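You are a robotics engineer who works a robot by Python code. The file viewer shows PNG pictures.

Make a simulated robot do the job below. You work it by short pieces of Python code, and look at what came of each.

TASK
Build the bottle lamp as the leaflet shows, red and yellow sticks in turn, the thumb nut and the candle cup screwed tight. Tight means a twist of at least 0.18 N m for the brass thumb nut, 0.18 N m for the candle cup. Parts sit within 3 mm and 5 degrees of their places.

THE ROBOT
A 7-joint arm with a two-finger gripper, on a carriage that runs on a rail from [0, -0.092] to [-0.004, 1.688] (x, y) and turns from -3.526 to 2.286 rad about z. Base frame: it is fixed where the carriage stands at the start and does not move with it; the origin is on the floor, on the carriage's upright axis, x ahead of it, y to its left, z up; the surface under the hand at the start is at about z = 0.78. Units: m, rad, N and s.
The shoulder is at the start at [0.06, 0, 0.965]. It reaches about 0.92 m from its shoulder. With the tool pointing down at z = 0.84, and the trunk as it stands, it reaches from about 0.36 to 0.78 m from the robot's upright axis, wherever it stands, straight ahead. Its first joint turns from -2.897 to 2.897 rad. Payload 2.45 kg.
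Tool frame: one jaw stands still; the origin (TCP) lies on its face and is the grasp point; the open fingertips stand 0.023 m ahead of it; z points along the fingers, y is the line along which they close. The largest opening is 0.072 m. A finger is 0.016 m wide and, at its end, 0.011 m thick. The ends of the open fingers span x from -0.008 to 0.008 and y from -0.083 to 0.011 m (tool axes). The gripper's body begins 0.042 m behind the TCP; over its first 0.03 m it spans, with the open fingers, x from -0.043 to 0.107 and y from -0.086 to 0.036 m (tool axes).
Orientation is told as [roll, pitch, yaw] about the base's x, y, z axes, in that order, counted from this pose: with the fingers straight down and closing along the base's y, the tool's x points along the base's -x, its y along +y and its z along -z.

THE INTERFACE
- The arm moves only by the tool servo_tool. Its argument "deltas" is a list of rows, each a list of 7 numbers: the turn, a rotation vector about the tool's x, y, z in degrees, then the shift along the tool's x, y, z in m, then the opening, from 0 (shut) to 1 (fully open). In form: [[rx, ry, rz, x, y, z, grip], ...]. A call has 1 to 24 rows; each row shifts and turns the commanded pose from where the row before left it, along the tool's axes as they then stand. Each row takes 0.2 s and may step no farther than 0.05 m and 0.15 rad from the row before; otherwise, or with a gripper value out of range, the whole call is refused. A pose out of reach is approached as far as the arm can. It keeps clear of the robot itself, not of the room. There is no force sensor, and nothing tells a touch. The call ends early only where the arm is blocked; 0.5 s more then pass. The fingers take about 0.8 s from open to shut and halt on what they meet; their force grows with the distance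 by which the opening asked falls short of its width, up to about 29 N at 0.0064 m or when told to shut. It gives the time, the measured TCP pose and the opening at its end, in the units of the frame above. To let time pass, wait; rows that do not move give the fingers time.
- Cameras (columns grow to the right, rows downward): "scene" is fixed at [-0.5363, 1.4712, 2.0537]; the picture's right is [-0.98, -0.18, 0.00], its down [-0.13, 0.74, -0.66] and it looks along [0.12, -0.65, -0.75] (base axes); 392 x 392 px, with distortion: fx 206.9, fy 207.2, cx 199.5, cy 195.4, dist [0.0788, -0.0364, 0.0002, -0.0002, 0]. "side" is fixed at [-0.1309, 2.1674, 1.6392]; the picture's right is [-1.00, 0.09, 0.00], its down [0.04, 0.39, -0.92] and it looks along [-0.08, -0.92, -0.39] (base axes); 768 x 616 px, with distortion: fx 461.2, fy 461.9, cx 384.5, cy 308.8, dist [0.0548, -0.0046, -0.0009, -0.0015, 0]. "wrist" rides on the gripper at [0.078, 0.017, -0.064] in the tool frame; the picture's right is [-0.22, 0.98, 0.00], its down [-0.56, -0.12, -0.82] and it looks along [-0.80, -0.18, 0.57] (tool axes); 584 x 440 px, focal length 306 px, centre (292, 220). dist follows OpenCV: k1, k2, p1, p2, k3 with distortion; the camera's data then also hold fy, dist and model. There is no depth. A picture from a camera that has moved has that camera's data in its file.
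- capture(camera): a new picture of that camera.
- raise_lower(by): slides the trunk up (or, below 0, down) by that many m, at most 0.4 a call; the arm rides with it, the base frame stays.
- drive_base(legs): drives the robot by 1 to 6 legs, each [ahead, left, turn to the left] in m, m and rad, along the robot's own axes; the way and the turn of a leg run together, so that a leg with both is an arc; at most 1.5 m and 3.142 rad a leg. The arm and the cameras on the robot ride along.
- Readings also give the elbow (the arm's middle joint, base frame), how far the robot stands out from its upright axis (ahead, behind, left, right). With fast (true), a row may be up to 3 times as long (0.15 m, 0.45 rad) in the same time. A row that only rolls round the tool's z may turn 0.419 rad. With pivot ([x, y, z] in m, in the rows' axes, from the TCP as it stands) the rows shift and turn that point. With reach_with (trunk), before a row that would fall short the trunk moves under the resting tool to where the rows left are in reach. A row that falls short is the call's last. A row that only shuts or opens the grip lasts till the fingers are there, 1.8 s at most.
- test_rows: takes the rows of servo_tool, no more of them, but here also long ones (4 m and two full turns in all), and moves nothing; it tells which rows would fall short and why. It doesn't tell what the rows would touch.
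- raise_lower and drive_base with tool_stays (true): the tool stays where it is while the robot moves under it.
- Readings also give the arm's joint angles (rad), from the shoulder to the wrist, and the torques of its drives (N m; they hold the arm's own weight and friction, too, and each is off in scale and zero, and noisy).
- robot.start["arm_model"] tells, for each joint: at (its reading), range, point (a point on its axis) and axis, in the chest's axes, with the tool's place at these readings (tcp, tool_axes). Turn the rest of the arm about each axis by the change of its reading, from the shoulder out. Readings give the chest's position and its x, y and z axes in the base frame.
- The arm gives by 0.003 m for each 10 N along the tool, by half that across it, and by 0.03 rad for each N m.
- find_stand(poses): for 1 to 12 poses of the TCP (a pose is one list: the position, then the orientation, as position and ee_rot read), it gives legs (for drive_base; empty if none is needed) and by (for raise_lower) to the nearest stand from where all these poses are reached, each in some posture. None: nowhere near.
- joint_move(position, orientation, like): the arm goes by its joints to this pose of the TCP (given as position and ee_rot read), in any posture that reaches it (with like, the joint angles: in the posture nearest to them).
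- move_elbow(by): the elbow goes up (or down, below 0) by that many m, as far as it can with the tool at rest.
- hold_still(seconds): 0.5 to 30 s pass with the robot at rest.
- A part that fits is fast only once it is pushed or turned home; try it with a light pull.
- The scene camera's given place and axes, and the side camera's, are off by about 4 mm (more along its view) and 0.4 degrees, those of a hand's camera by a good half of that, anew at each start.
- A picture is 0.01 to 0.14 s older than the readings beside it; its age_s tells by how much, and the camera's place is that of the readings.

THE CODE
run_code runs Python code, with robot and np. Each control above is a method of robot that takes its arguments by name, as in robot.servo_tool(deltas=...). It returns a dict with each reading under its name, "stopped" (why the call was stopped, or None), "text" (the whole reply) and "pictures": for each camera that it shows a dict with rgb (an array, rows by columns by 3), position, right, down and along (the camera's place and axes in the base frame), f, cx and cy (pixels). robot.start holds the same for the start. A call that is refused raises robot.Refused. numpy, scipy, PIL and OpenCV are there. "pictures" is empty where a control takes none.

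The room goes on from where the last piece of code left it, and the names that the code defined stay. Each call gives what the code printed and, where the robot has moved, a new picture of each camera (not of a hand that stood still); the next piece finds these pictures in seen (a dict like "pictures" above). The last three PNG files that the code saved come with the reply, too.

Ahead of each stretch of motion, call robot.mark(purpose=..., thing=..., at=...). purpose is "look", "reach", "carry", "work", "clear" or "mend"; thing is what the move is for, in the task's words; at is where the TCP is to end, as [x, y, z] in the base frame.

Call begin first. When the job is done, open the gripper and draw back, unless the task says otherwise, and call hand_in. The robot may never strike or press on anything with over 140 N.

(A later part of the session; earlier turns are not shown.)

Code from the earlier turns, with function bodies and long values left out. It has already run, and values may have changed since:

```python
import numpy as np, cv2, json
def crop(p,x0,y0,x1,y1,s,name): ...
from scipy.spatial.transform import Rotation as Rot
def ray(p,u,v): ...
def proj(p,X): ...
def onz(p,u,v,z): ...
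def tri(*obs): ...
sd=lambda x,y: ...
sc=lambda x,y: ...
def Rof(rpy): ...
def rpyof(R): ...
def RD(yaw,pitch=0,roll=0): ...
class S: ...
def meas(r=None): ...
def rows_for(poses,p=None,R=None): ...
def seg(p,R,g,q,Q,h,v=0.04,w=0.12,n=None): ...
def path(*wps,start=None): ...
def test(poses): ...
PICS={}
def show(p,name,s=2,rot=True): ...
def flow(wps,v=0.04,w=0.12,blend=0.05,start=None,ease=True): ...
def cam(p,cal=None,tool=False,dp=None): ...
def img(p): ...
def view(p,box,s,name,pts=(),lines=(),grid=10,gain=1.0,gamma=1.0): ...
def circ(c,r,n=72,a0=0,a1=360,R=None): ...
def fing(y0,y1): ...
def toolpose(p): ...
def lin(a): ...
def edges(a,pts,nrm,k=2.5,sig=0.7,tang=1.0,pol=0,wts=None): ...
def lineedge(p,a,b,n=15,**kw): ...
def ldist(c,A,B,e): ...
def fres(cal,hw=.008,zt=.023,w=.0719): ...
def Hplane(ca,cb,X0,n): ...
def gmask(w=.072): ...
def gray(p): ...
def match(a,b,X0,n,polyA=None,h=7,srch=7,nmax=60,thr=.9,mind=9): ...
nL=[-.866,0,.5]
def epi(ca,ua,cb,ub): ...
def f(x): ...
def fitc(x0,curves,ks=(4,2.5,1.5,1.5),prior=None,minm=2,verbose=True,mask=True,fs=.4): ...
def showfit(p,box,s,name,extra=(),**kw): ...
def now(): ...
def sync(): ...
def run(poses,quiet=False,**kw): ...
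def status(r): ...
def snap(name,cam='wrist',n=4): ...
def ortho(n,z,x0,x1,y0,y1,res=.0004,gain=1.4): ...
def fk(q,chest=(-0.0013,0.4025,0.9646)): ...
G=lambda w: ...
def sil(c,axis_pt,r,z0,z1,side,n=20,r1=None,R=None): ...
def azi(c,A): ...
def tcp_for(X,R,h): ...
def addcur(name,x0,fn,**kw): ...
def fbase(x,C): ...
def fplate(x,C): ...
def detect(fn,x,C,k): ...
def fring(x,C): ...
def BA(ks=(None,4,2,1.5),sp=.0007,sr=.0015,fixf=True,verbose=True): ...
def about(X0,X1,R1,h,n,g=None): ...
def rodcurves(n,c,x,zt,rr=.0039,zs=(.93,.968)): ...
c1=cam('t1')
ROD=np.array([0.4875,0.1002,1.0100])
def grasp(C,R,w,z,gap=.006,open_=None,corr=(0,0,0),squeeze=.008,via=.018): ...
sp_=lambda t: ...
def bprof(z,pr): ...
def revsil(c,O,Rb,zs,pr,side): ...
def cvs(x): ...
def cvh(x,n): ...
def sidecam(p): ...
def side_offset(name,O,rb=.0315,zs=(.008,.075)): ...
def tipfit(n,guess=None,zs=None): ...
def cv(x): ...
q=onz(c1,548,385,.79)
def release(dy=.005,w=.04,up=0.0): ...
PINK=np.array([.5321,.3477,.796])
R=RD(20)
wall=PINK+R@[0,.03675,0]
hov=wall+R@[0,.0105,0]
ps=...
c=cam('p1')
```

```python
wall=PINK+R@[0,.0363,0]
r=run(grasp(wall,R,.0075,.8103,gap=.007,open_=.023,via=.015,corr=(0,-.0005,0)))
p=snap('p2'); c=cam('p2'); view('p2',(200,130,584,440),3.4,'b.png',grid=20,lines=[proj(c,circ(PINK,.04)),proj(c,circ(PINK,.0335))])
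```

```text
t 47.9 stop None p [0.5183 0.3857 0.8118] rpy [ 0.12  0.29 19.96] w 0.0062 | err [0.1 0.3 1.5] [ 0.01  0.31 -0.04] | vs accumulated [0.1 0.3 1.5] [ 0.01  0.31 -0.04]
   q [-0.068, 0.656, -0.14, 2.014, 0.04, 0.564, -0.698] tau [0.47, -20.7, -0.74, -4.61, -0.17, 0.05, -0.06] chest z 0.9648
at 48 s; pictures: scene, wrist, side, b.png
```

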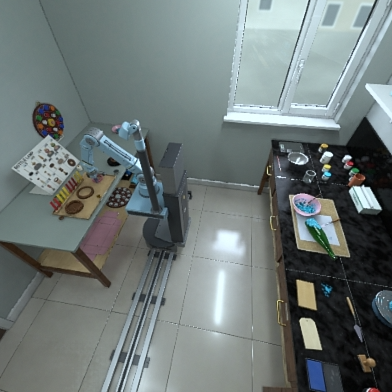

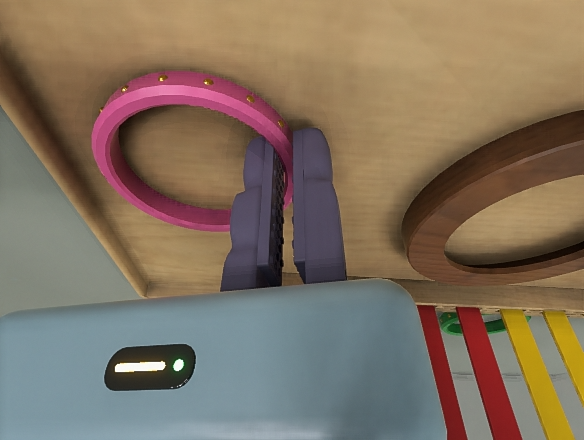

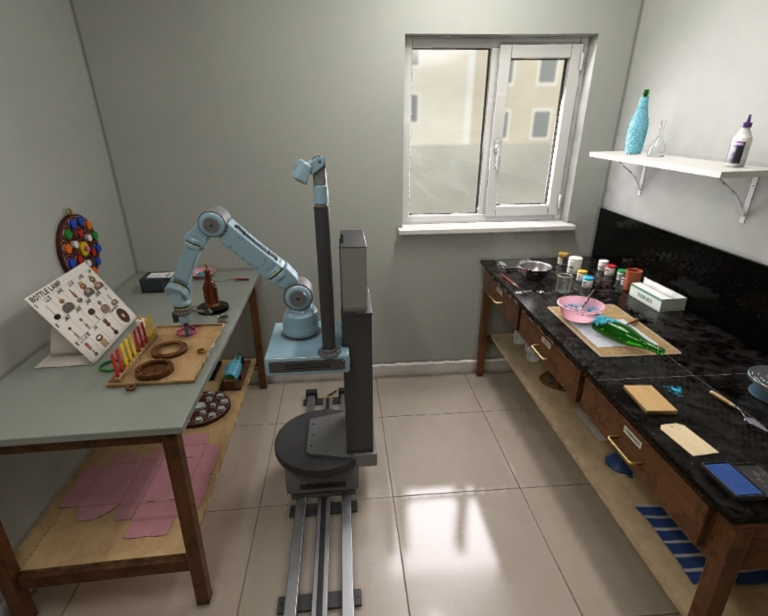

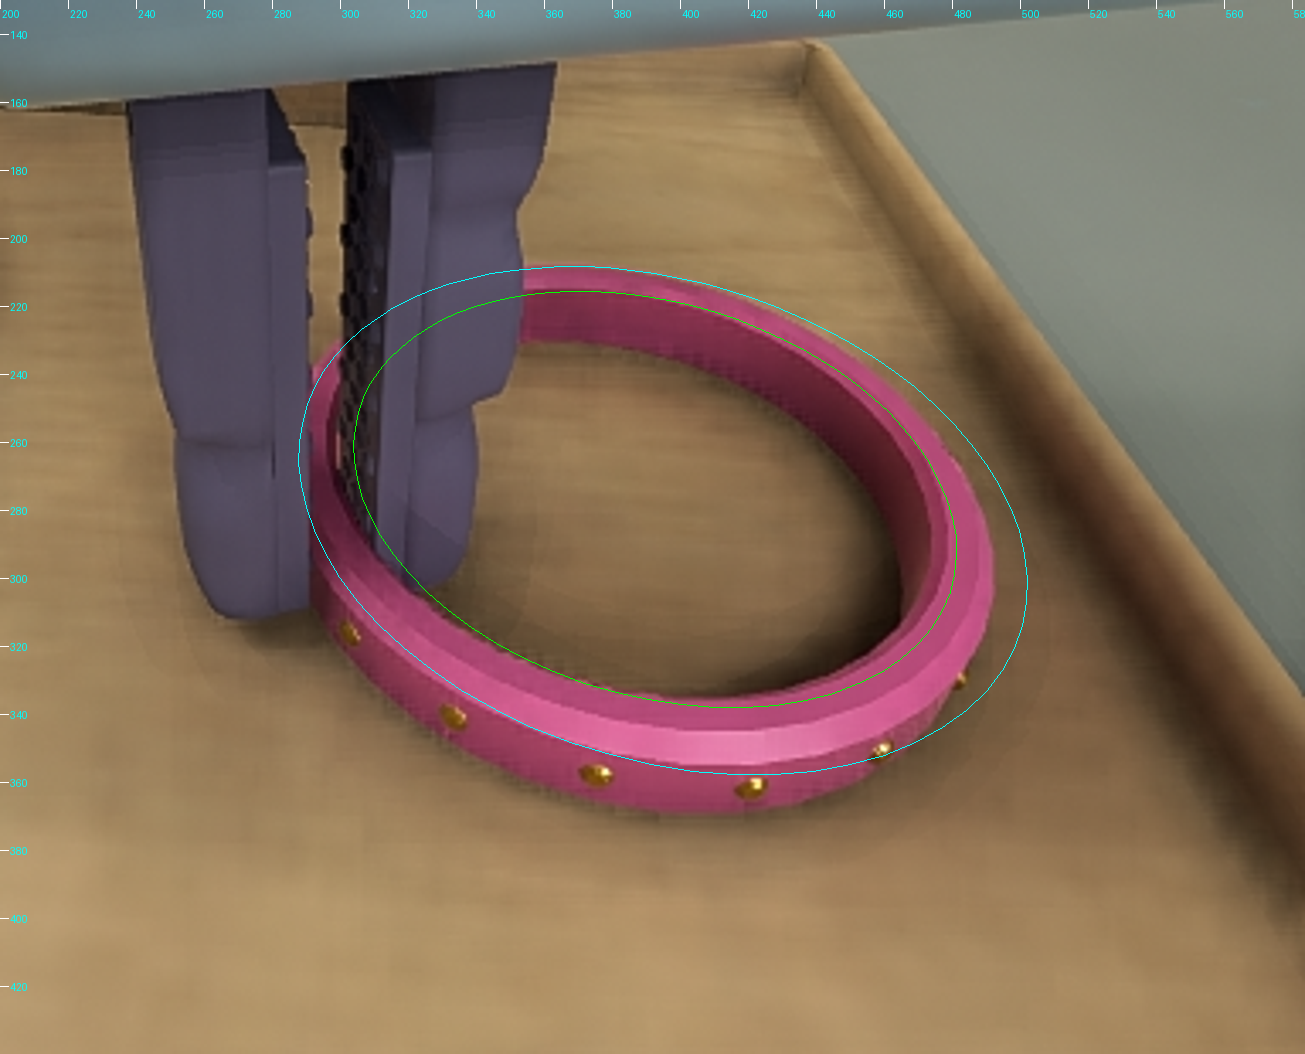

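```python
def ringfit(n,x0,wts,h=.008,ro=.0395,ri=.0335,tilt=True):
    c=cam(n,tool=True)
    def cv(x):
        Rr=Rot.from_rotvec([x[3],x[4],0]).as_matrix(); a=azi(c,x); o=dict(wts=wts,minm=4); T=x[:3]; B=x[:3]+Rr@[0,0,h]
        return [(n,c,circ(T,x[5],20,a+110,a+250,R=Rr),o),(n,c,circ(B,x[5],20,a-65,a+65,R=Rr),o),(n,c,circ(T,ri,20,a-60,a+60,R=Rr),o),(n,c,circ(B+Rr@[0,0,x[6]],ri,20,a+120,a+240,R=Rr),o)]
    return fitc([*x0,0,0,ro,.001],cv,ks=(7,4,2,1.5),prior=lambda x:np.r_[x[3:5]/.01,(x[5]-ro)/.0005,(x[6]-.001)/.001,(x[2]-x0[2])/.001])
xh=ringfit('p2',[0,-.039,.0165],[1,-2,1.]); showfit('p2',(270,190,510,380),5,'a.png')
held=np.array([xh[0],xh[1],.0258]); R=RD(0)
tgt=tcp_for([*ROD[:2],.958],R,held); print(tgt)
robot.mark(purpose='carry',thing='pink bangle',at=tgt.tolist())
ps=flow([dict(p=[S.p[0],S.p[1],.88],b=.04),dict(p=[.50,.26,1.06],R=RD(6),b=.07),dict(p=[tgt[0],tgt[1],1.075],R=R,b=.02),dict(p=tgt)],v=.035)
for q,Q,g in ps: print((q+Q@held).round(3),end=' ')
```

```text
fit [ -1.87 -38.85  16.49   0.27  -6.16  39.95   1.15] sd [0.16 0.15 0.22 2.04 2.64 0.07 0.1 ] n [13, 17, 14, 14] med 0.15
[0.4856 0.1391 0.9838]
[0.533 0.35  0.802] [0.533 0.348 0.836] [0.531 0.337 0.869] [0.527 0.318 0.898] [0.522 0.298 0.927] [0.518 0.278 0.955] [0.514 0.257 0.983] [0.509 0.234 1.009] [0.504 0.205 1.028] [0.499 0.173 1.04 ] [0.493 0.138 1.044] [0.488 0.105 1.043] [0.488 0.1   1.01 ] [0.488 0.1   0.975] [0.488 0.1   0.958]
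at 48 s; pictures: a.png
```

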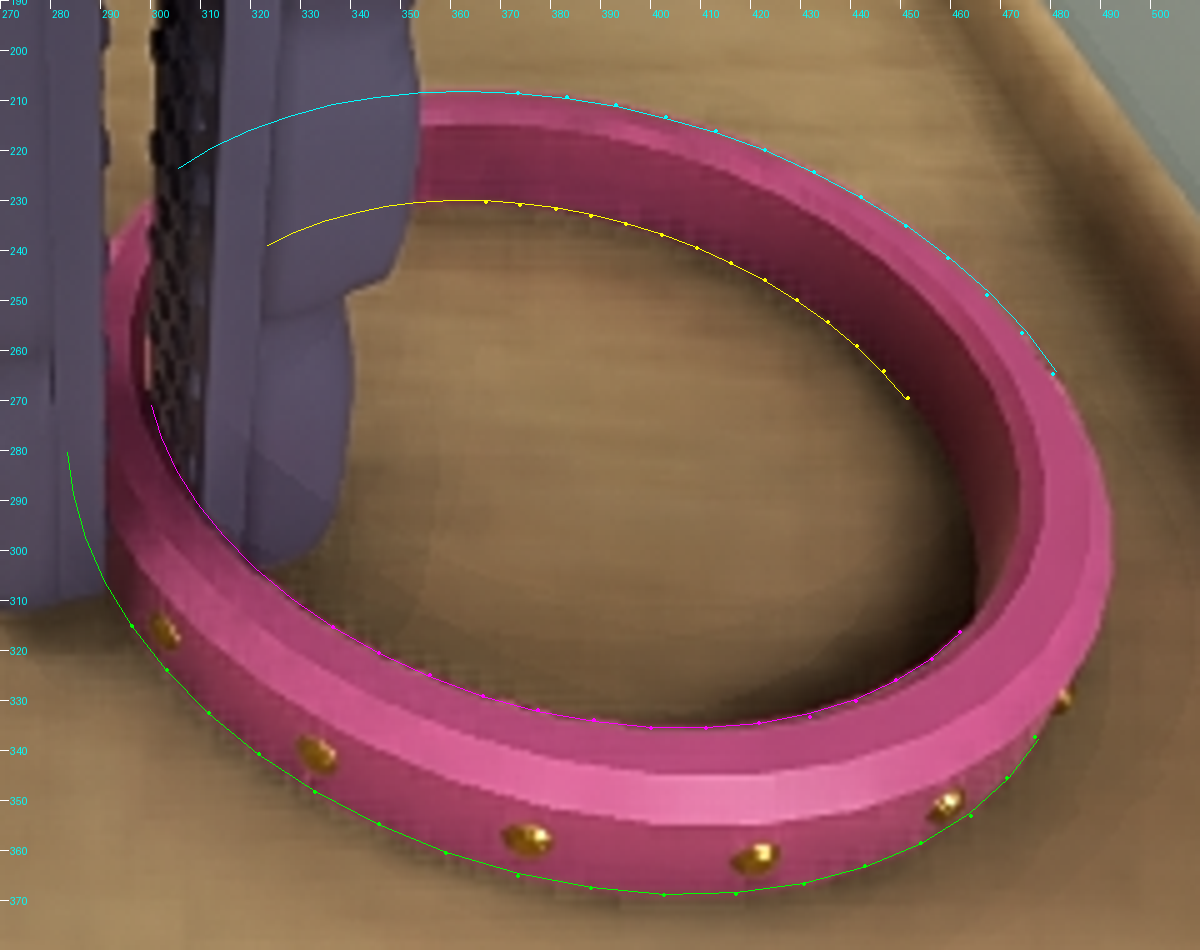

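```python
def over_and_down(pre,tgt,R,ztop,v=.038,vd=.018,b=.02):
    a=flow(pre+[dict(p=[tgt[0],tgt[1],ztop],R=R,b=b),dict(p=[tgt[0],tgt[1],ztop-b-.004])],v=v)
    return a+flow([dict(p=tgt)],v=vd,start=a[-1])
ps=over_and_down([dict(p=[S.p[0],S.p[1],.88],b=.04),dict(p=[.50,.26,1.06],R=RD(6),b=.07)],tgt,R,1.075)
r=run(ps)
p=snap('p3'); c=cam('p3'); tp,tR=toolpose(p)
xh=ringfit('p3',[0,-.039,.0165],[1,-2,1.]); H=tp+tR@xh[:3]; print('ring centre',H)
t=tipfit('p3'); showfit('p3',(230,130,530,440),4,'a.png',grid=20)
```

```text
t 52.0 stop None p [0.4869 0.1381 0.9867] rpy [0.15 0.36 0.04] w 0.0062 | err [ 1.3 -0.9  2.9] [0.15 0.36 0.04] | vs accumulated [ 1.3 -0.9  2.9] [0.15 0.36 0.04]
   q [0.291, 0.471, -0.365, 1.703, -0.133, 1.182, -1.049] tau [0.4, -19.98, -1.16, -6.64, -0.2, -0.08, -0.01] chest z 0.9649
fit [ -1.56 -38.85  16.42  -0.25  -5.58  39.93   1.05] sd [0.17 0.16 0.24 2.2  3.08 0.07 0.11] n [11, 17, 14, 11] med 0.21
ring centre [0.4884 0.0993 0.9701]
fit [490.26  98.58] sd [0.26 0.18] n [3, 8, 8] med 0.17
at 52 s; pictures: scene, wrist, side, a.png
```

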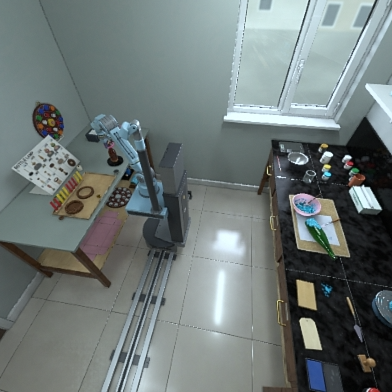

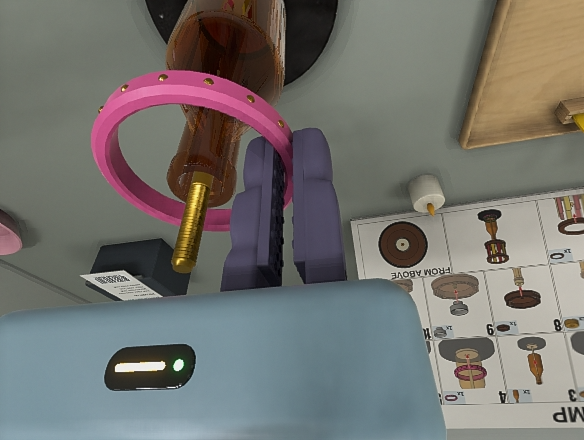

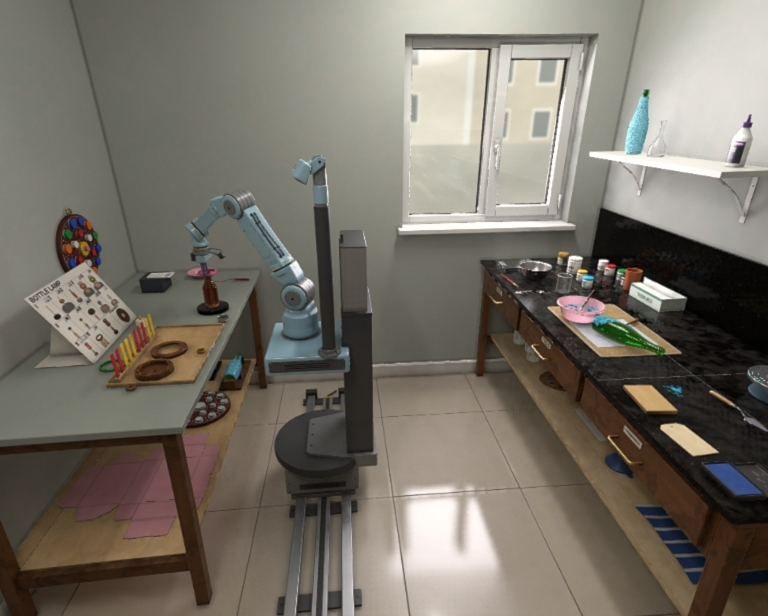

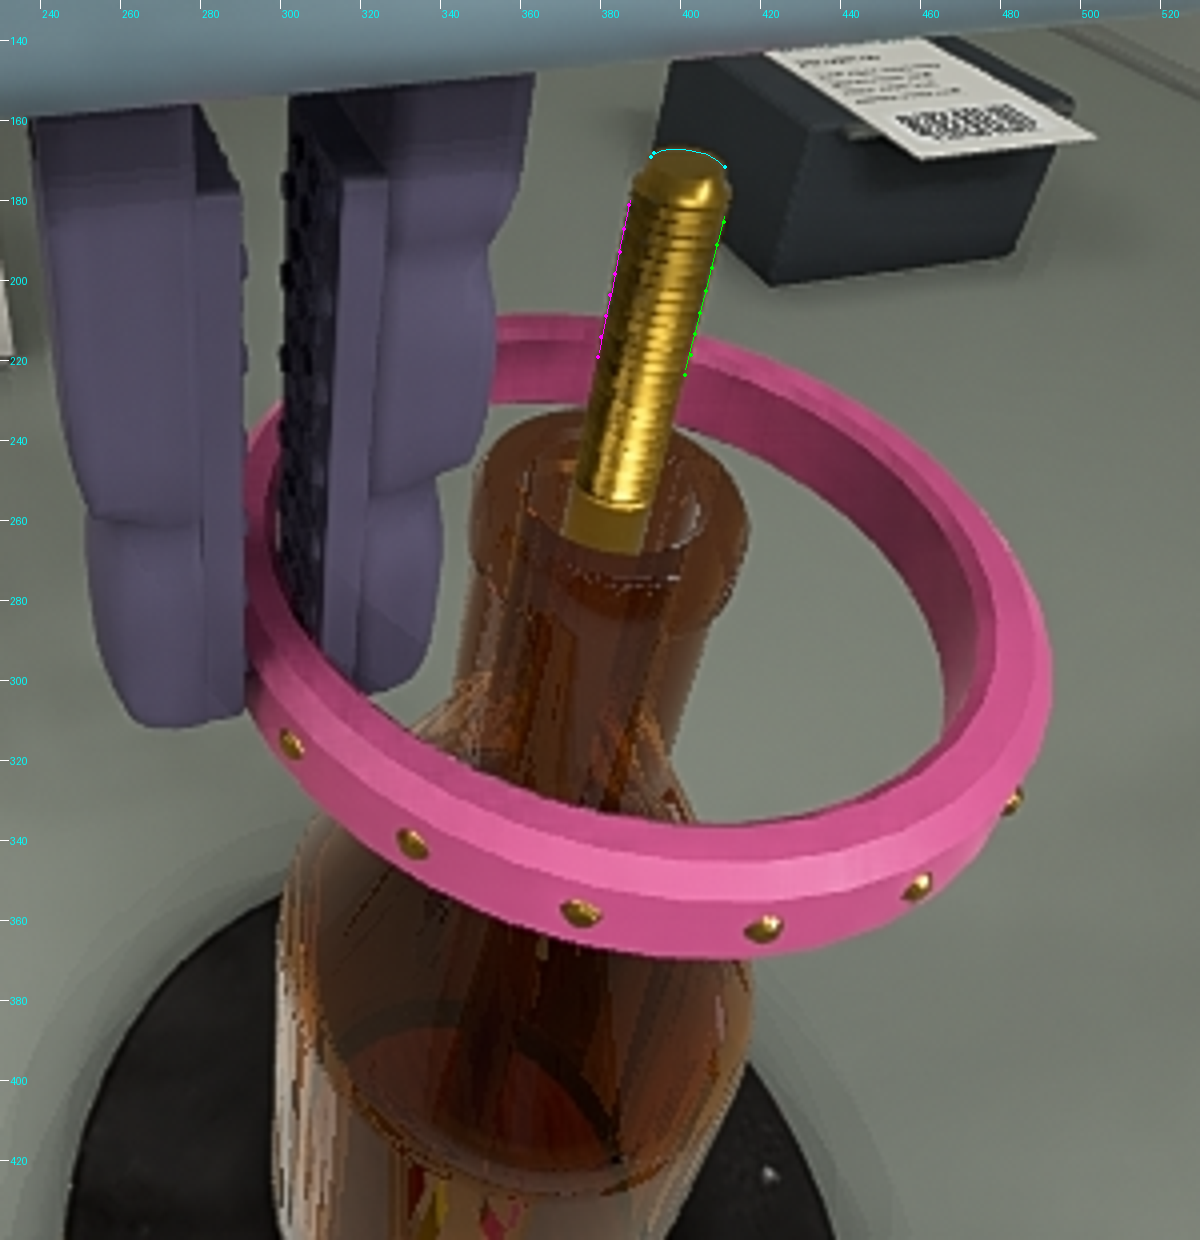

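```python
r=run(path(dict(p=S.p+[-.0003,.0004,-.0085],n=2),dict(n=1)),quiet=True)
robot.mark(purpose='clear',thing='pink bangle',at=(S.p+[0,.01,.07]).tolist())
r=run(path(dict(p=S.p+S.R@[0,.0015,0],g=G(.0105),n=1),dict(p=S.p+S.R@[0,.004,0],n=1),dict(n=1)))
p=snap('p4'); view('p4',(230,130,530,440),4,'a.png',grid=20)
s_=snap('s_p4','side',n=10); view(s_['rgb'],(185,245,235,320),12,'b.png',grid=5,gain=1.5)
```

```text
t 53.8 stop None p [0.4872 0.1437 0.9777] rpy [0.08 0.25 0.09] w 0.011 | err [1.9 0.3 2.4] [0.08 0.25 0.09] | vs accumulated [1.9 0.3 2.4] [0.08 0.25 0.09]
   q [0.284, 0.475, -0.361, 1.73, -0.119, 1.148, -1.033] tau [0.49, -19.76, -1.53, -6.65, -0.18, -0.12, -0.05] chest z 0.9649
at 54 s; pictures: scene, wrist, side, a.png, b.png
```

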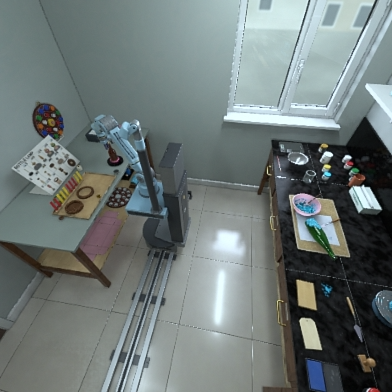

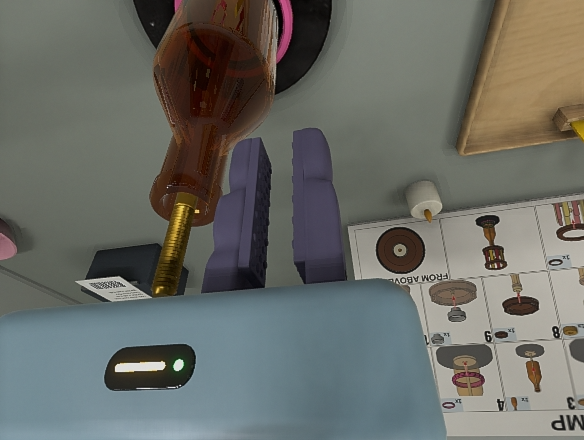

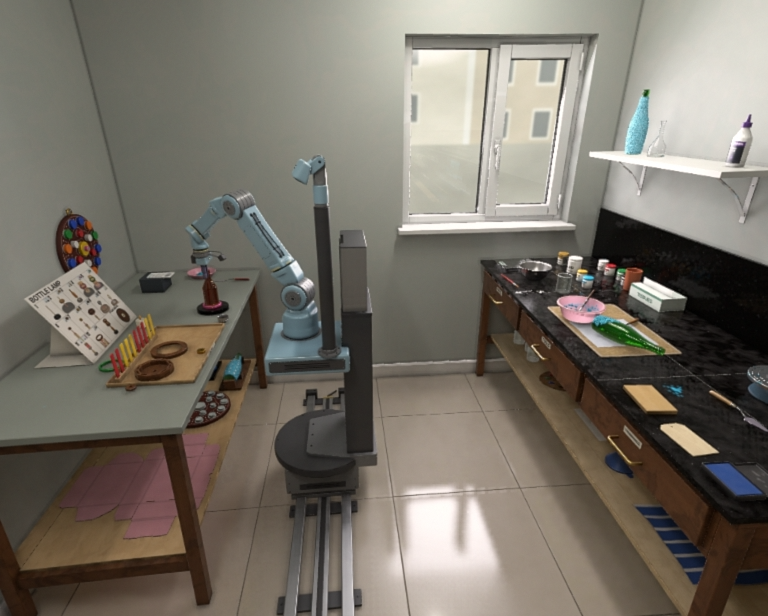

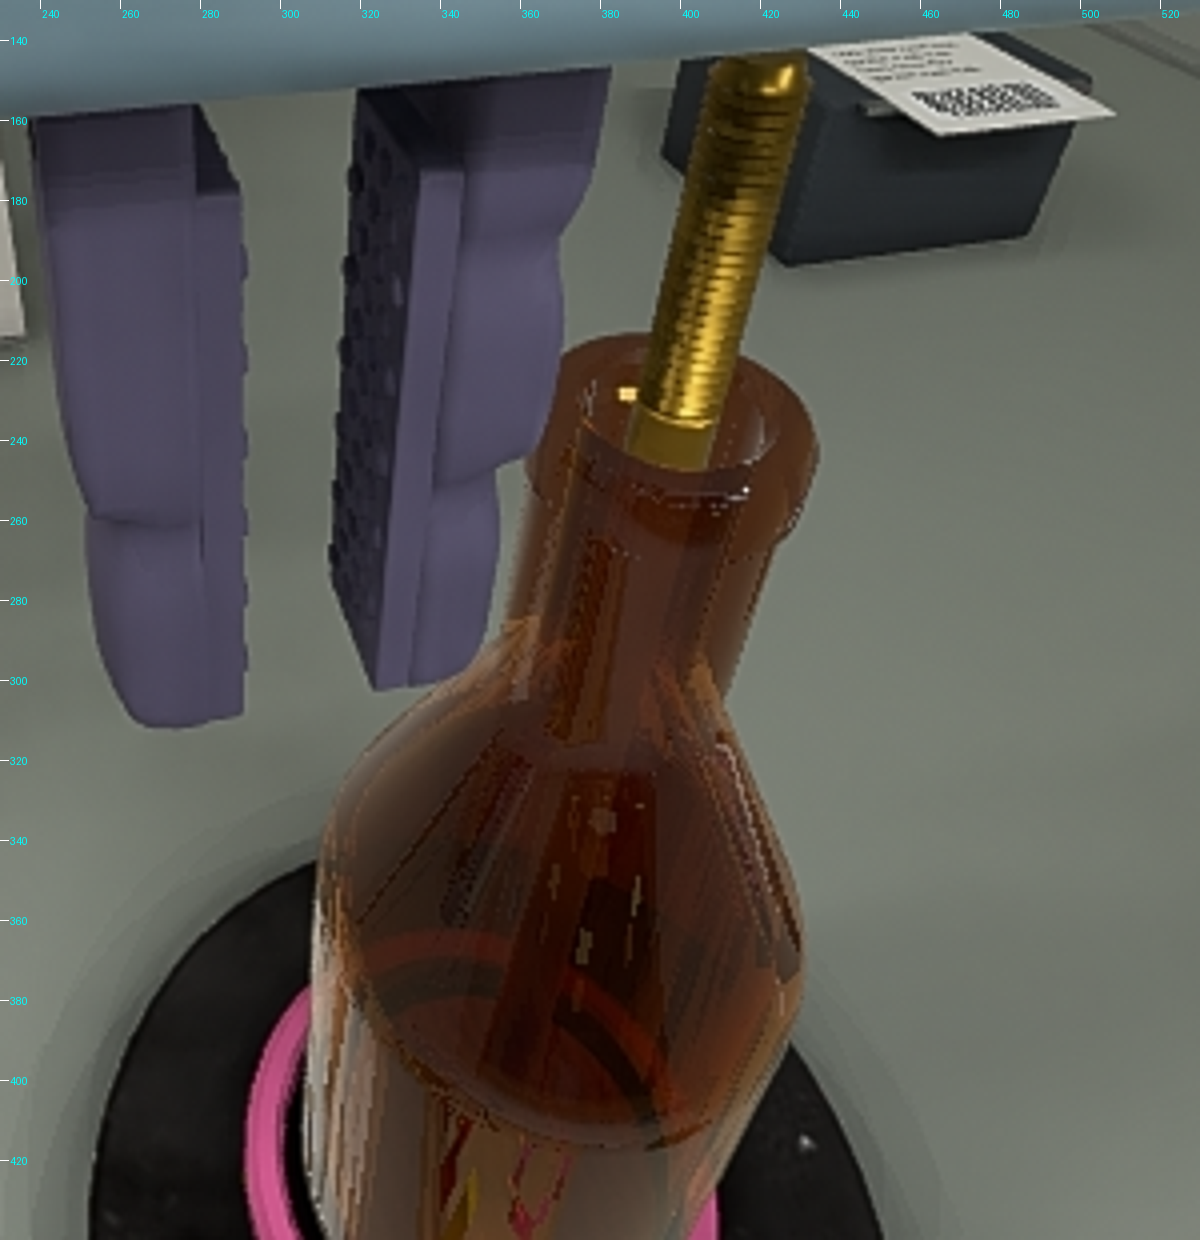

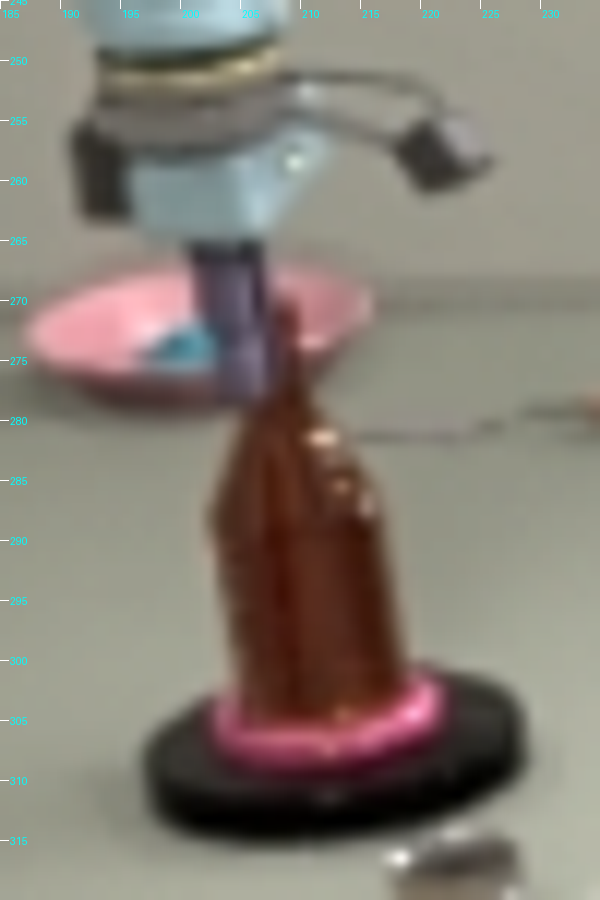

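```python
c=cam('p4'); a=azi(c,ROD)
xb_=fitc(ROD[:2],lambda x:[('p4',c,circ([*x,.7995],.0695,30,a+70,a+140),dict(minm=8)),('p4',c,circ([*x,.7995],.0695,30,a+220,a+290),dict(minm=8))],ks=(4,2,1.5))
o=dict(wts=[1,-2,1.],minm=8)
xp_=fitc(ROD[:2],lambda x:[('p4',c,circ([*x,.810],.040,20,a+95,a+125),o),('p4',c,circ([*x,.810],.040,20,a+225,a+285),o),('p4',c,circ([*x,.811],.0335,20,a+240,a+285),o)],ks=(4,2,1.5))
showfit('p4',(270,350,430,440),7,'c.png')
def gpts(n):
    a=img(n).astype(float); m=(a[...,1]>a[...,0]*1.6+5)&(a[...,1]>a[...,2]*1.35)&(gmask(PICS[n]['w'])>0); v,u=np.nonzero(m); return u,v
for n in ('t1','t2','p1','p2','b4','b5'):
    u,v=gpts(n); X=np.array([onz(cam(n),a+.5,b+.5,.787) for a,b in zip(u,v)]); k=np.hypot(X[:,0]-.72,X[:,1]-.6)<.08; X=X[k]; print(n,len(X),X.min(0)[:2],X.max(0)[:2])
def cv(x):
    cx,cy,zt,zb=x; out=[]
    for n in ('t1','t2','p1','b4','b5'):
        c=cam(n); a=azi(c,x); o=dict(wts=[-1,2,-1.0],minm=8)
        out+=[(n,c,circ([cx,cy,zt],.04,20,a+100,a+260),o),(n,c,circ([cx,cy,zb],.04,20,a-75,a+75),o)]
    return out
xg=fitc([.722,.600,.790,.783],cv,ks=(5,3,2,1.5),prior=lambda x:(x[2]-x[3]-.007)/.001)
showfit('p1',(90,125,180,190),9,'a.png'); showfit('b4',(10,280,100,345),9,'b.png')
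```

```text
fit [489.35 100.04] sd [0.1  0.07] n [12, 30] med 0.1
fit [493.58  99.98] sd [0.35 0.27] n [6, 12, 10] med 0.4
t1 227 [0.6819 0.6241] [0.7437 0.6439]
t2 83 [0.693  0.5806] [0.7288 0.645 ]
p1 420 [0.6914 0.5582] [0.7624 0.6461]
p2 474 [0.6986 0.5531] [0.7646 0.647 ]
b4 282 [0.6794 0.5643] [0.757  0.6476]
b5 299 [0.6797 0.5612] [0.7558 0.644 ]
fit [713.4  603.25 792.17 783.87] sd [0.25 0.2  0.19 0.24] n [6, 2, 1, 8, 9, 5, 17, 3, 15, 6] med 0.29
at 54 s; pictures: c.png, a.png, b.png
```

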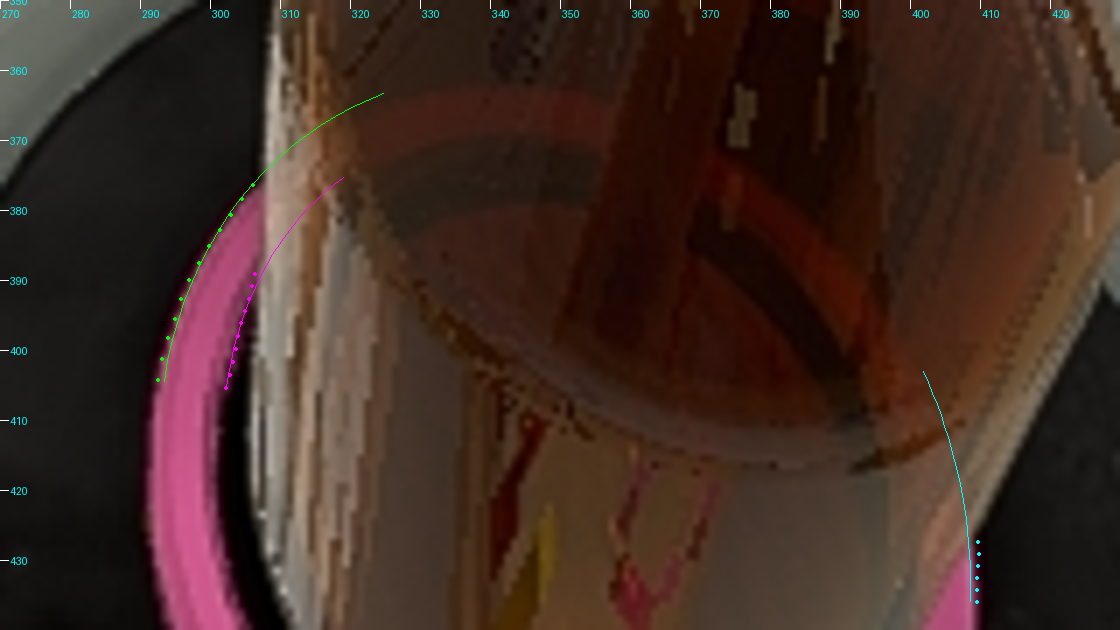

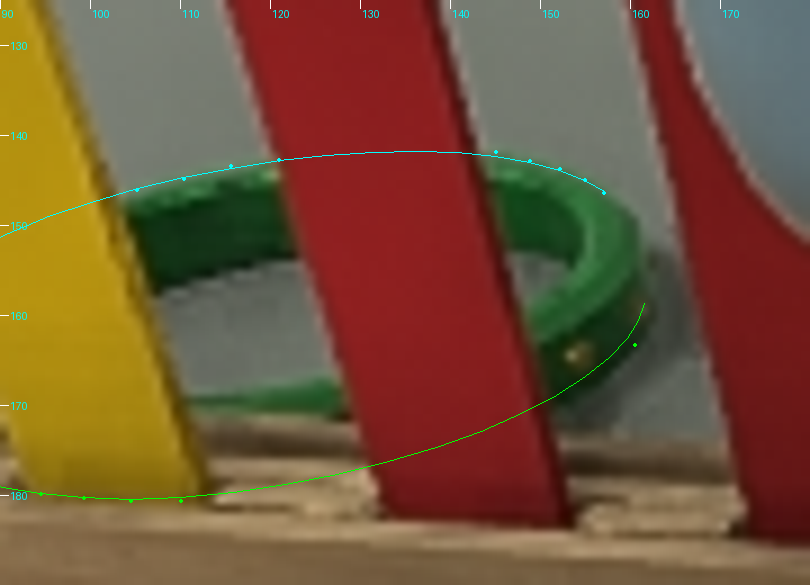

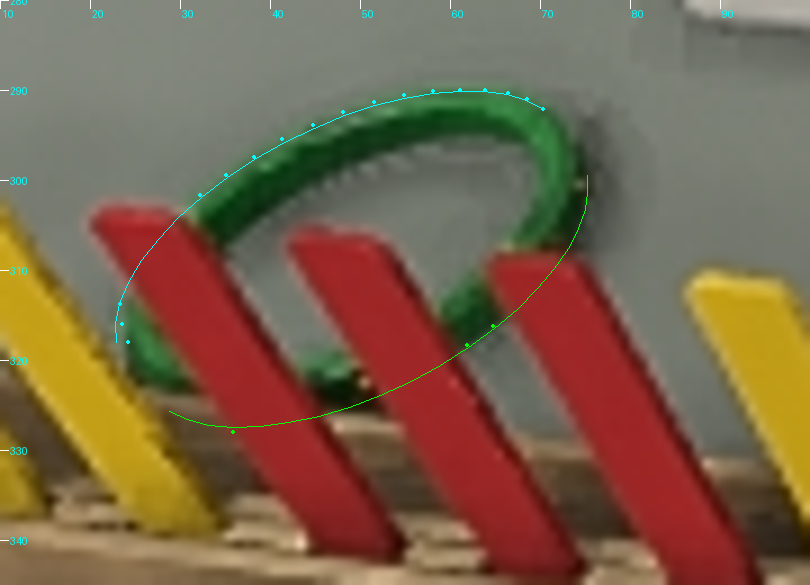

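```python
COL='RRYYYRRRYY'
W_={'R':[2,-1,-1.],'Y':[1,1,-2.]}
def seg3(A,B,n=10): return np.array(A)+(np.array(B)-np.array(A))*np.linspace(0,1,n)[:,None]
def stickcv(n,i,X,Y,zt,hw=.009,ht=.0015,z0=.81,top=True):
    c=cam(n); o=dict(wts=W_[COL[i]],minm=12); out=[]
    for s_ in (1,-1):
        xs=X+(ht if (c['position'][1]-(Y+s_*hw))*s_>0 else -ht)
        out.append((n,c,seg3([xs,Y+s_*hw,z0],[xs,Y+s_*hw,zt-.006],12),o))
    if top: out.append((n,c,seg3([X+ht,Y-.004,zt],[X+ht,Y+.004,zt],4),o))
    return out
print(tri((c1,122.5,225),(cam('b4'),0,0))[1])
for z in (.88,.89): print(onz(c1,122.3,225.2,z),onz(c1,436.5,215.7,z))
print(onz(c1,149,289.5,.80),onz(c1,412,277,.80))
def cv(x):
    X,Y0,dy,zt,hw,sl=x; out=[]
    for n,ids in (('t1',(0,1,2,5,6,7,8)),('p1',(2,3,4,5,9)),('b6',(8,9,7))):
        for i in ids: out+=stickcv(n,i,X+sl*i,Y0-dy*i,zt,hw,top=(n=='t1' or (n=='p1' and i<6) or n=='b6'))
    return out
xs_=fitc([.648,.7135,.036,.887,.009,0],cv,ks=(6,4,2,1.5))
showfit('t1',(100,200,470,310),3.7,'a.png'); showfit('p1',(0,50,350,220),4,'b.png')
```

```text
[0.1742, 0.1742]
[0.6588 0.7213 0.88  ] [0.6606 0.4215 0.88  ]
[0.6481 0.7145 0.89  ] [0.6498 0.4298 0.89  ]
[0.6436 0.7158 0.8   ] [0.6456 0.4274 0.8   ]
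fit [646.62 715.76  35.91 890.04   8.53  -0.18] sd [0.15 0.11 0.02 0.06 0.04 0.02] n [10, 9, 4, 12, 12, 4, 12, 12, 4, 12, 12, 4, 12, 12, 0, 12, 12, 0, 8, 4, 0, 3, 6, 0, 7, 8, 4, 6, 8, 4, 5, 8, 4, 1, 0, 10, 8, 4, 11, 9, 4, 4, 6, 0] med 0.38
at 54 s; pictures: a.png, b.png
```

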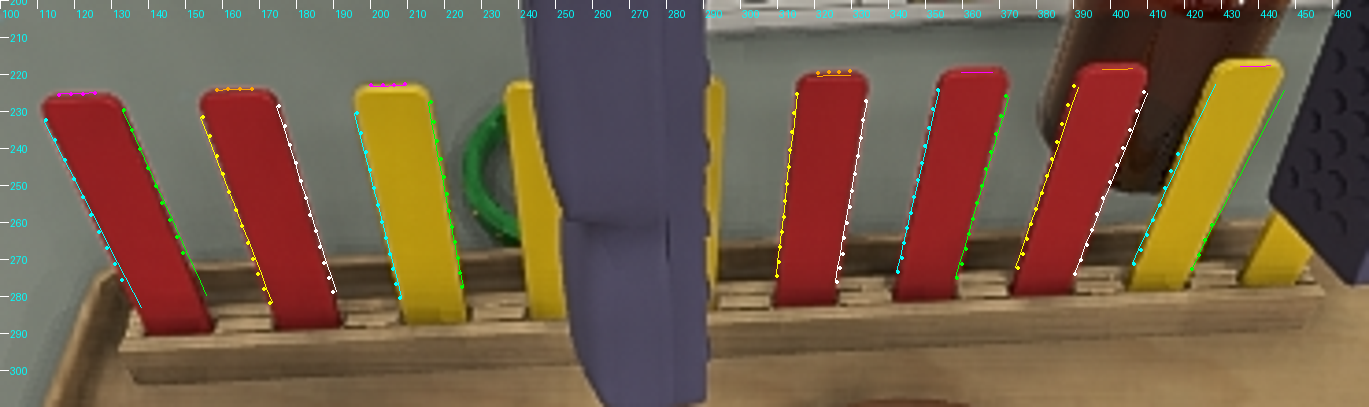

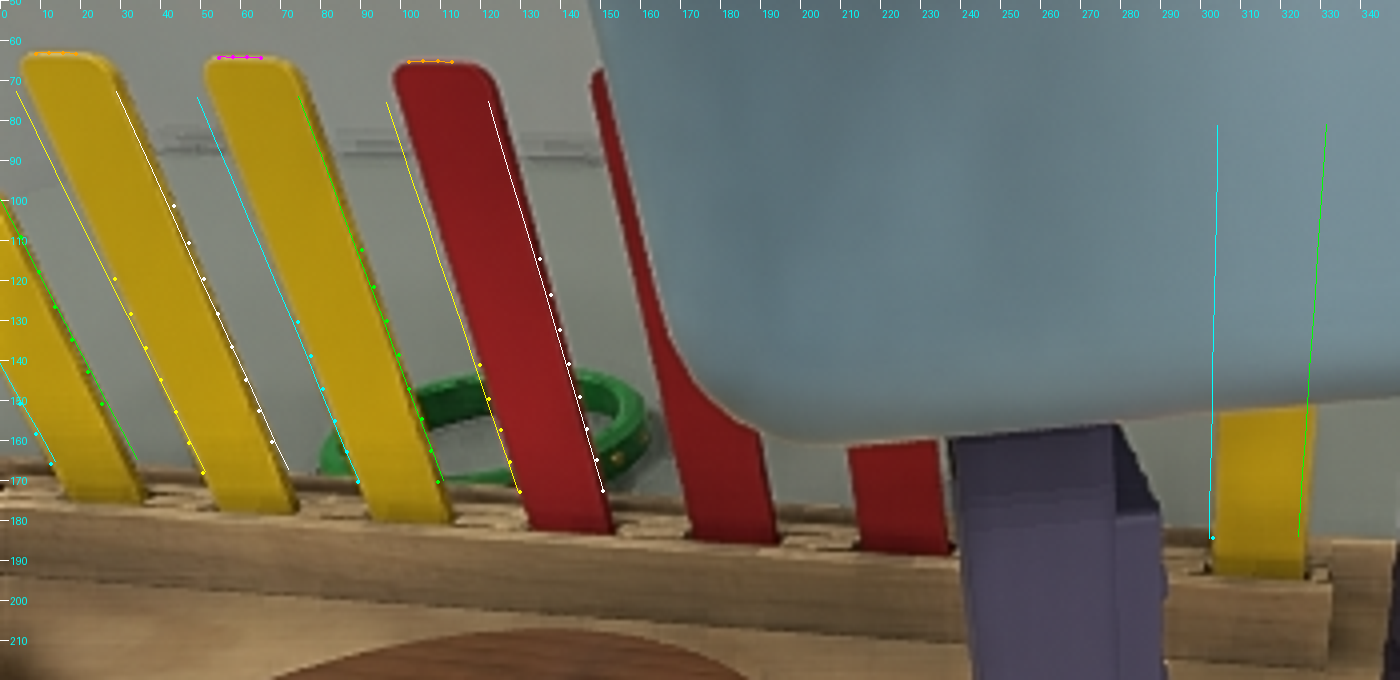

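```python
def boxpts(x,y,z,n=7): return np.stack(np.meshgrid(np.linspace(*x,n),np.linspace(*y,2*n),np.linspace(*z,n)),-1).reshape(-1,3)
def handpts(w):
    fl=np.vstack([circ([0,0,z],.045,24) for z in (-.075,-.10,-.13,-.16)])
    return np.vstack([boxpts((-.024,.024),(-.086,.028),(-.075,-.042)),boxpts((-.043,-.02),(-.025,.025),(-.09,-.042)),boxpts((.066,.107),(-.003,.036),(-.095,-.042)),fl,
                      boxpts((-.008,.008),(0,.016),(-.042,.023),4),boxpts((-.008,.008),(-w-.016,-w),(-.042,.023),4)])
def dbox(P,lo,hi): return np.linalg.norm(np.maximum(np.maximum(np.array(lo)-P,P-np.array(hi)),0),axis=1).min()
def clear(p,R,w):
    P=p+handpts(w)@R.T
    d1=dbox(P,[.643,.383,.78],[.651,.726,.891])
    m=(P[:,1]>.15)&(P[:,1]<.585); d2=((P[m]-[0.8166,0.4514,0.8284])@np.array(nL)).min() if m.any() else 1
    return round(d1,4),round(d2,4)
GREEN=np.array([.7135,.603,.793])
for yaw,pit in ((-90,15),(-97,15),(-105,15),(-97,20)):
    R=RD(yaw,pit); y=R[:,1]; tip=GREEN+y*.0405; tip[2]=.7866; p=tip-R@[0,0,.023]-R[:,0]*0
    W=p+y*.007-R[:,2]*.182; sh=np.array([.0587,.4025,.9646])
    print(yaw,pit,p,clear(p,R,.007),clear(p+y*.007,R,.023),np.linalg.norm(W-sh).round(3),np.linalg.norm(W+[0,0,.09]-sh).round(3))
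```

```text
-90 15 [0.754  0.597  0.8088] (np.float64(0.017), np.float64(0.0374)) (np.float64(0.024), np.float64(0.0313)) 0.718 0.726
-97 15 [0.753  0.5922 0.8088] (np.float64(0.0114), np.float64(0.0307)) (np.float64(0.0184), np.float64(0.0246)) 0.71 0.718
-105 15 [0.7511 0.5868 0.8088] (np.float64(0.006), np.float64(0.0218)) (np.float64(0.0127), np.float64(0.0155)) 0.701 0.709
-97 20 [0.7527 0.5903 0.8082] (np.float64(0.0105), np.float64(0.0302)) (np.float64(0.0175), np.float64(0.0242)) 0.705 0.712
at 54 s; pictures: none, as the robot has not moved
```

```python
R=RD(-93,17); y=R[:,1]
def tipto(X,R): return np.array(X,float)-R@[0,0,.023]
hov=tipto([*(GREEN+y*.047)[:2],.845],R); print(hov)
robot.mark(purpose='reach',thing='green bangle',at=tipto([*(GREEN+y*.0405)[:2],.787],R).tolist())
ps=flow([dict(p=[S.p[0],S.p[1]+.05,1.0],b=.03),dict(p=[.66,.50,.975],R=RD(-75,13),g=G(.023),b=.08),dict(p=hov+[-.008,-.003,.05],R=R,b=.03),dict(p=hov)],v=.042,w=.13)
print(len(ps),min(clear(q,Q,.023)[0] for q,Q,g in ps),min(clear(q,Q,.023)[1] for q,Q,g in ps)); test(ps)
r=run(ps)
p=snap('g1'); c=cam('g1'); view('g1',(0,100,584,440),2.4,'b.png',grid=20,lines=[proj(c,circ(GREEN,.04)),proj(c,circ(GREEN,.0335))])
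```

```text
[0.7601 0.5938 0.867 ]
17 0.0232 0.0622
every row is in reach
t 57.8 stop None p [0.7599 0.5944 0.8661] rpy [ -0.18  17.   -92.86] w 0.0218 | err [-0.2  0.5 -0.9] [0.01 0.17 0.19] | vs accumulated [-0.2  0.5 -0.9] [0.01 0.17 0.19]
   q [-0.34, 1.211, -0.527, 0.651, 0.326, 1.611, 1.098] tau [0.44, -31.36, -1.98, -6.64, 0.29, 0.16, -0.03] chest z 0.9643
at 58 s; pictures: scene, wrist, side, b.png
```

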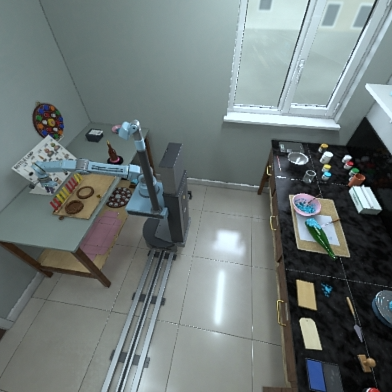

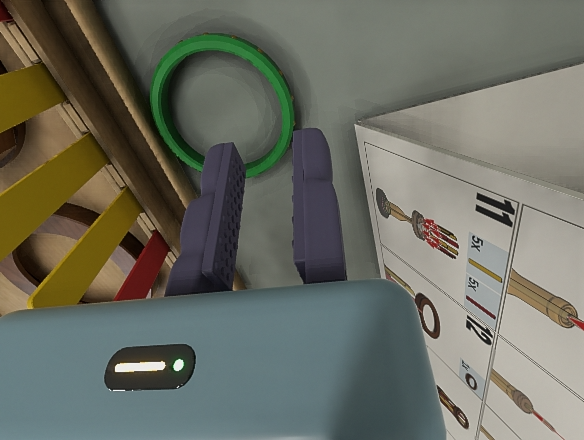

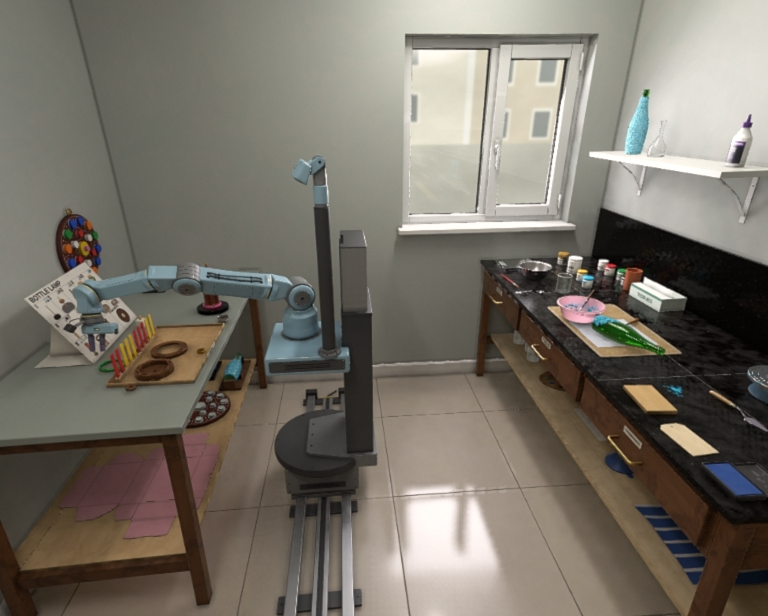

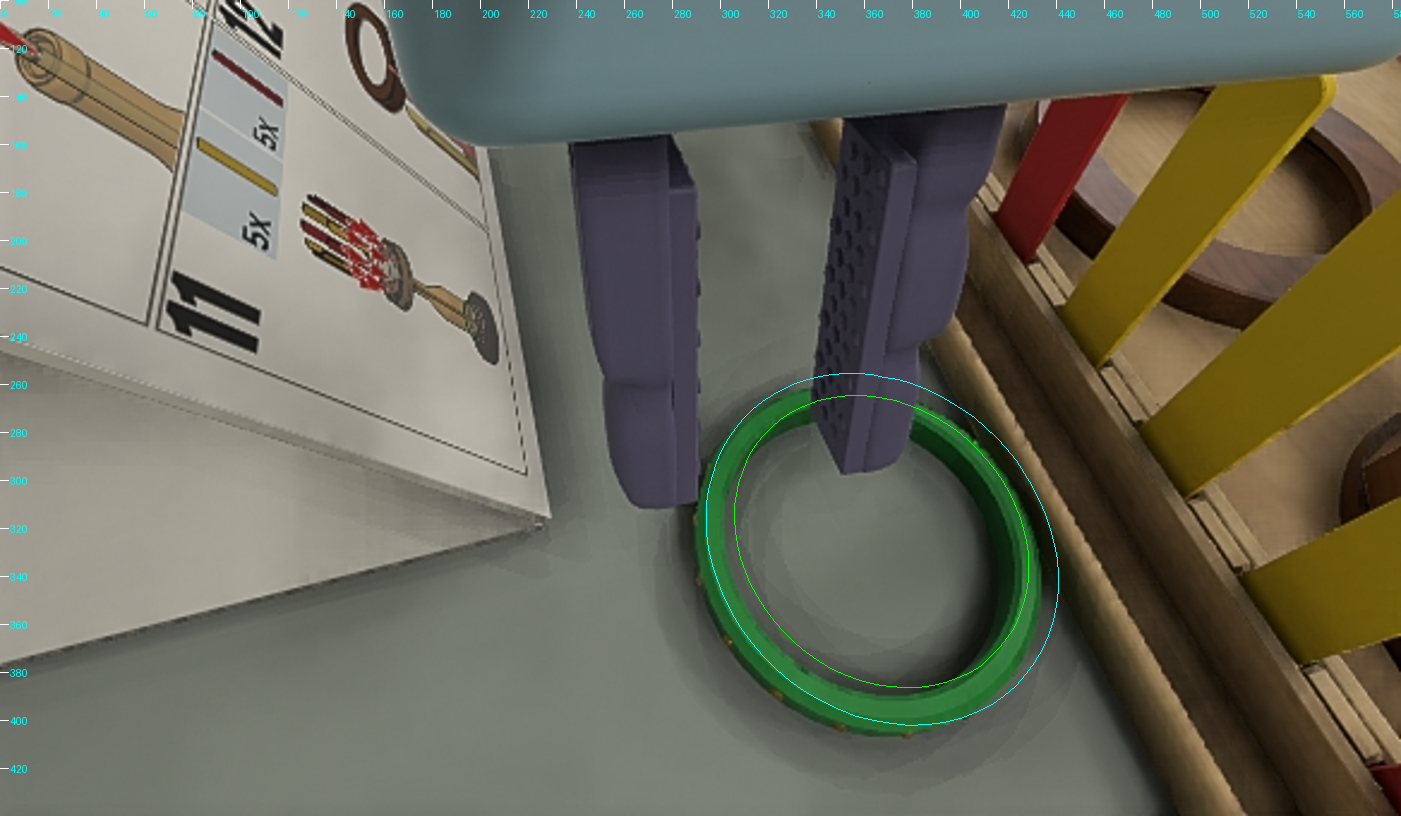

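```python
def ringworld(n,x0,wts,h=.008,ro=.03995,ri=.0335):
    c=cam(n)
    def cv(x):
        a=azi(c,x); o=dict(wts=wts,minm=4); T=x[:3]; B=x[:3]-[0,0,h]
        return [(n,c,circ(T,ro,20,a+110,a+250),o),(n,c,circ(B,ro,20,a-65,a+65),o),(n,c,circ(T,ri,20,a-60,a+60),o),(n,c,circ(B-[0,0,.001],ri,20,a+120,a+240),o)]
    return fitc(x0,cv,ks=(6,4,2,1.5))
xg=ringworld('g1',[.716,.605,.792],[-1,2,-1.]); showfit('g1',(270,240,450,420),5,'a.png')
xp2=ringworld('p1',[.532,.3477,.795],[1,-2,1.])
print(fk(S.last['joint angles'])[3])
print('leaflet corner',tri((cam('g1'),229.3,315.3),(cam('leaf1'),128.2,428.3)))
```

```text
fit [715.59 603.21 788.75] sd [0.09 0.05 0.26] n [11, 7, 21, 9] med 0.21
fit [532.75 346.9  795.19] sd [0.08 0.07 0.17] n [12, 17, 21, 11] med 0.2
[[0.0587 0.4025 0.7962]
 [0.0587 0.4025 0.9646]
 [0.1661 0.4405 1.0075]
 [0.4343 0.515  1.0765]
 [0.5423 0.5358 1.0875]
 [0.7577 0.5407 1.0412]
 [0.7586 0.5612 0.9743]]
leaflet corner (array([0.7864, 0.5812, 0.7852]), [0.0, 0.0])
at 58 s; pictures: a.png
```

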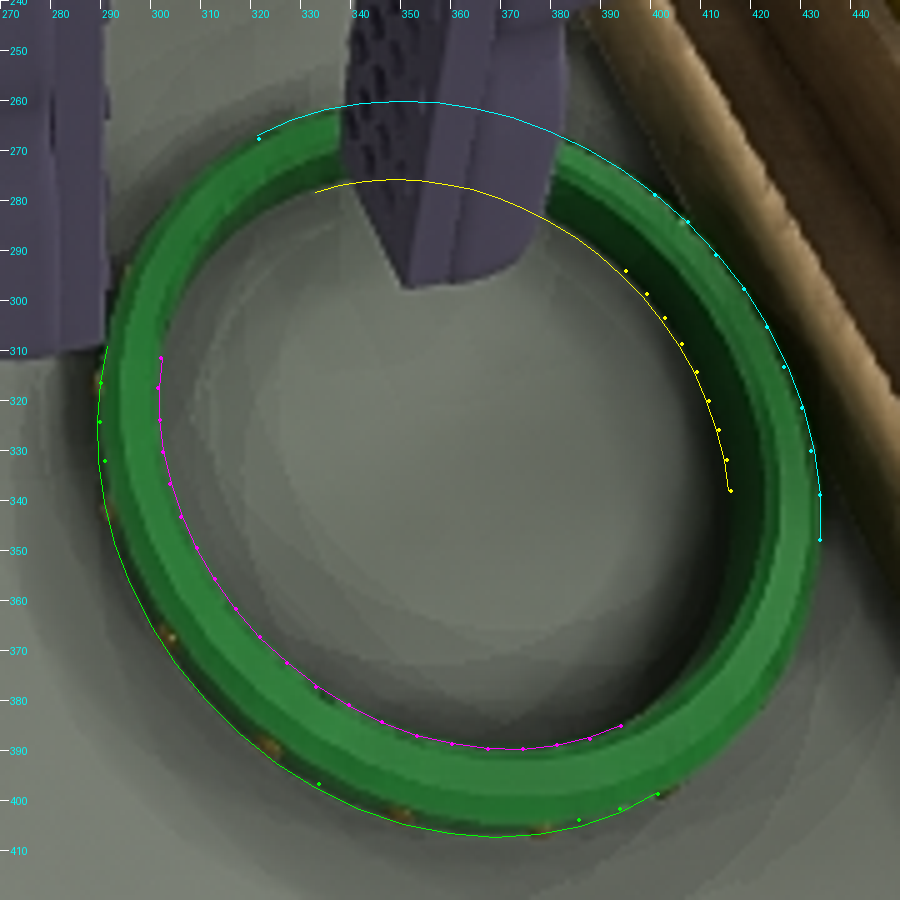

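```python
GREEN=np.array([.7158,.6035,.790]); wall=tipto([*(GREEN+y*.0363)[:2],.7842],R)
ps=grasp(wall,R,.0075,wall[2],gap=.006,open_=.022,via=.02)
print(min(clear(q,Q,g*.072)[0] for q,Q,g in ps),min(clear(q,Q,g*.072)[1] for q,Q,g in ps))
r=run(ps)
p=snap('g2'); xh=ringfit('g2',[0,-.039,.0165],[-1,2,-1.]) if False else None
view('g2',(200,130,584,440),3.4,'b.png',grid=20)
```

```text
0.0168 0.0306
t 60.4 stop None p [0.7541 0.5942 0.8057] rpy [ -0.14  16.93 -92.82] w 0.0074 | err [-2.  -0.4 -0.5] [-0.06  0.14  0.23] | vs accumulated [-2.  -0.4 -0.5] [-0.06  0.14  0.23]
   q [-0.353, 1.253, -0.494, 0.749, 0.398, 1.454, 1.096] tau [0.75, -31.35, -2.17, -6.87, 0.2, 0.25, 0.03] chest z 0.9643
at 60 s; pictures: scene, wrist, side, b.png
```

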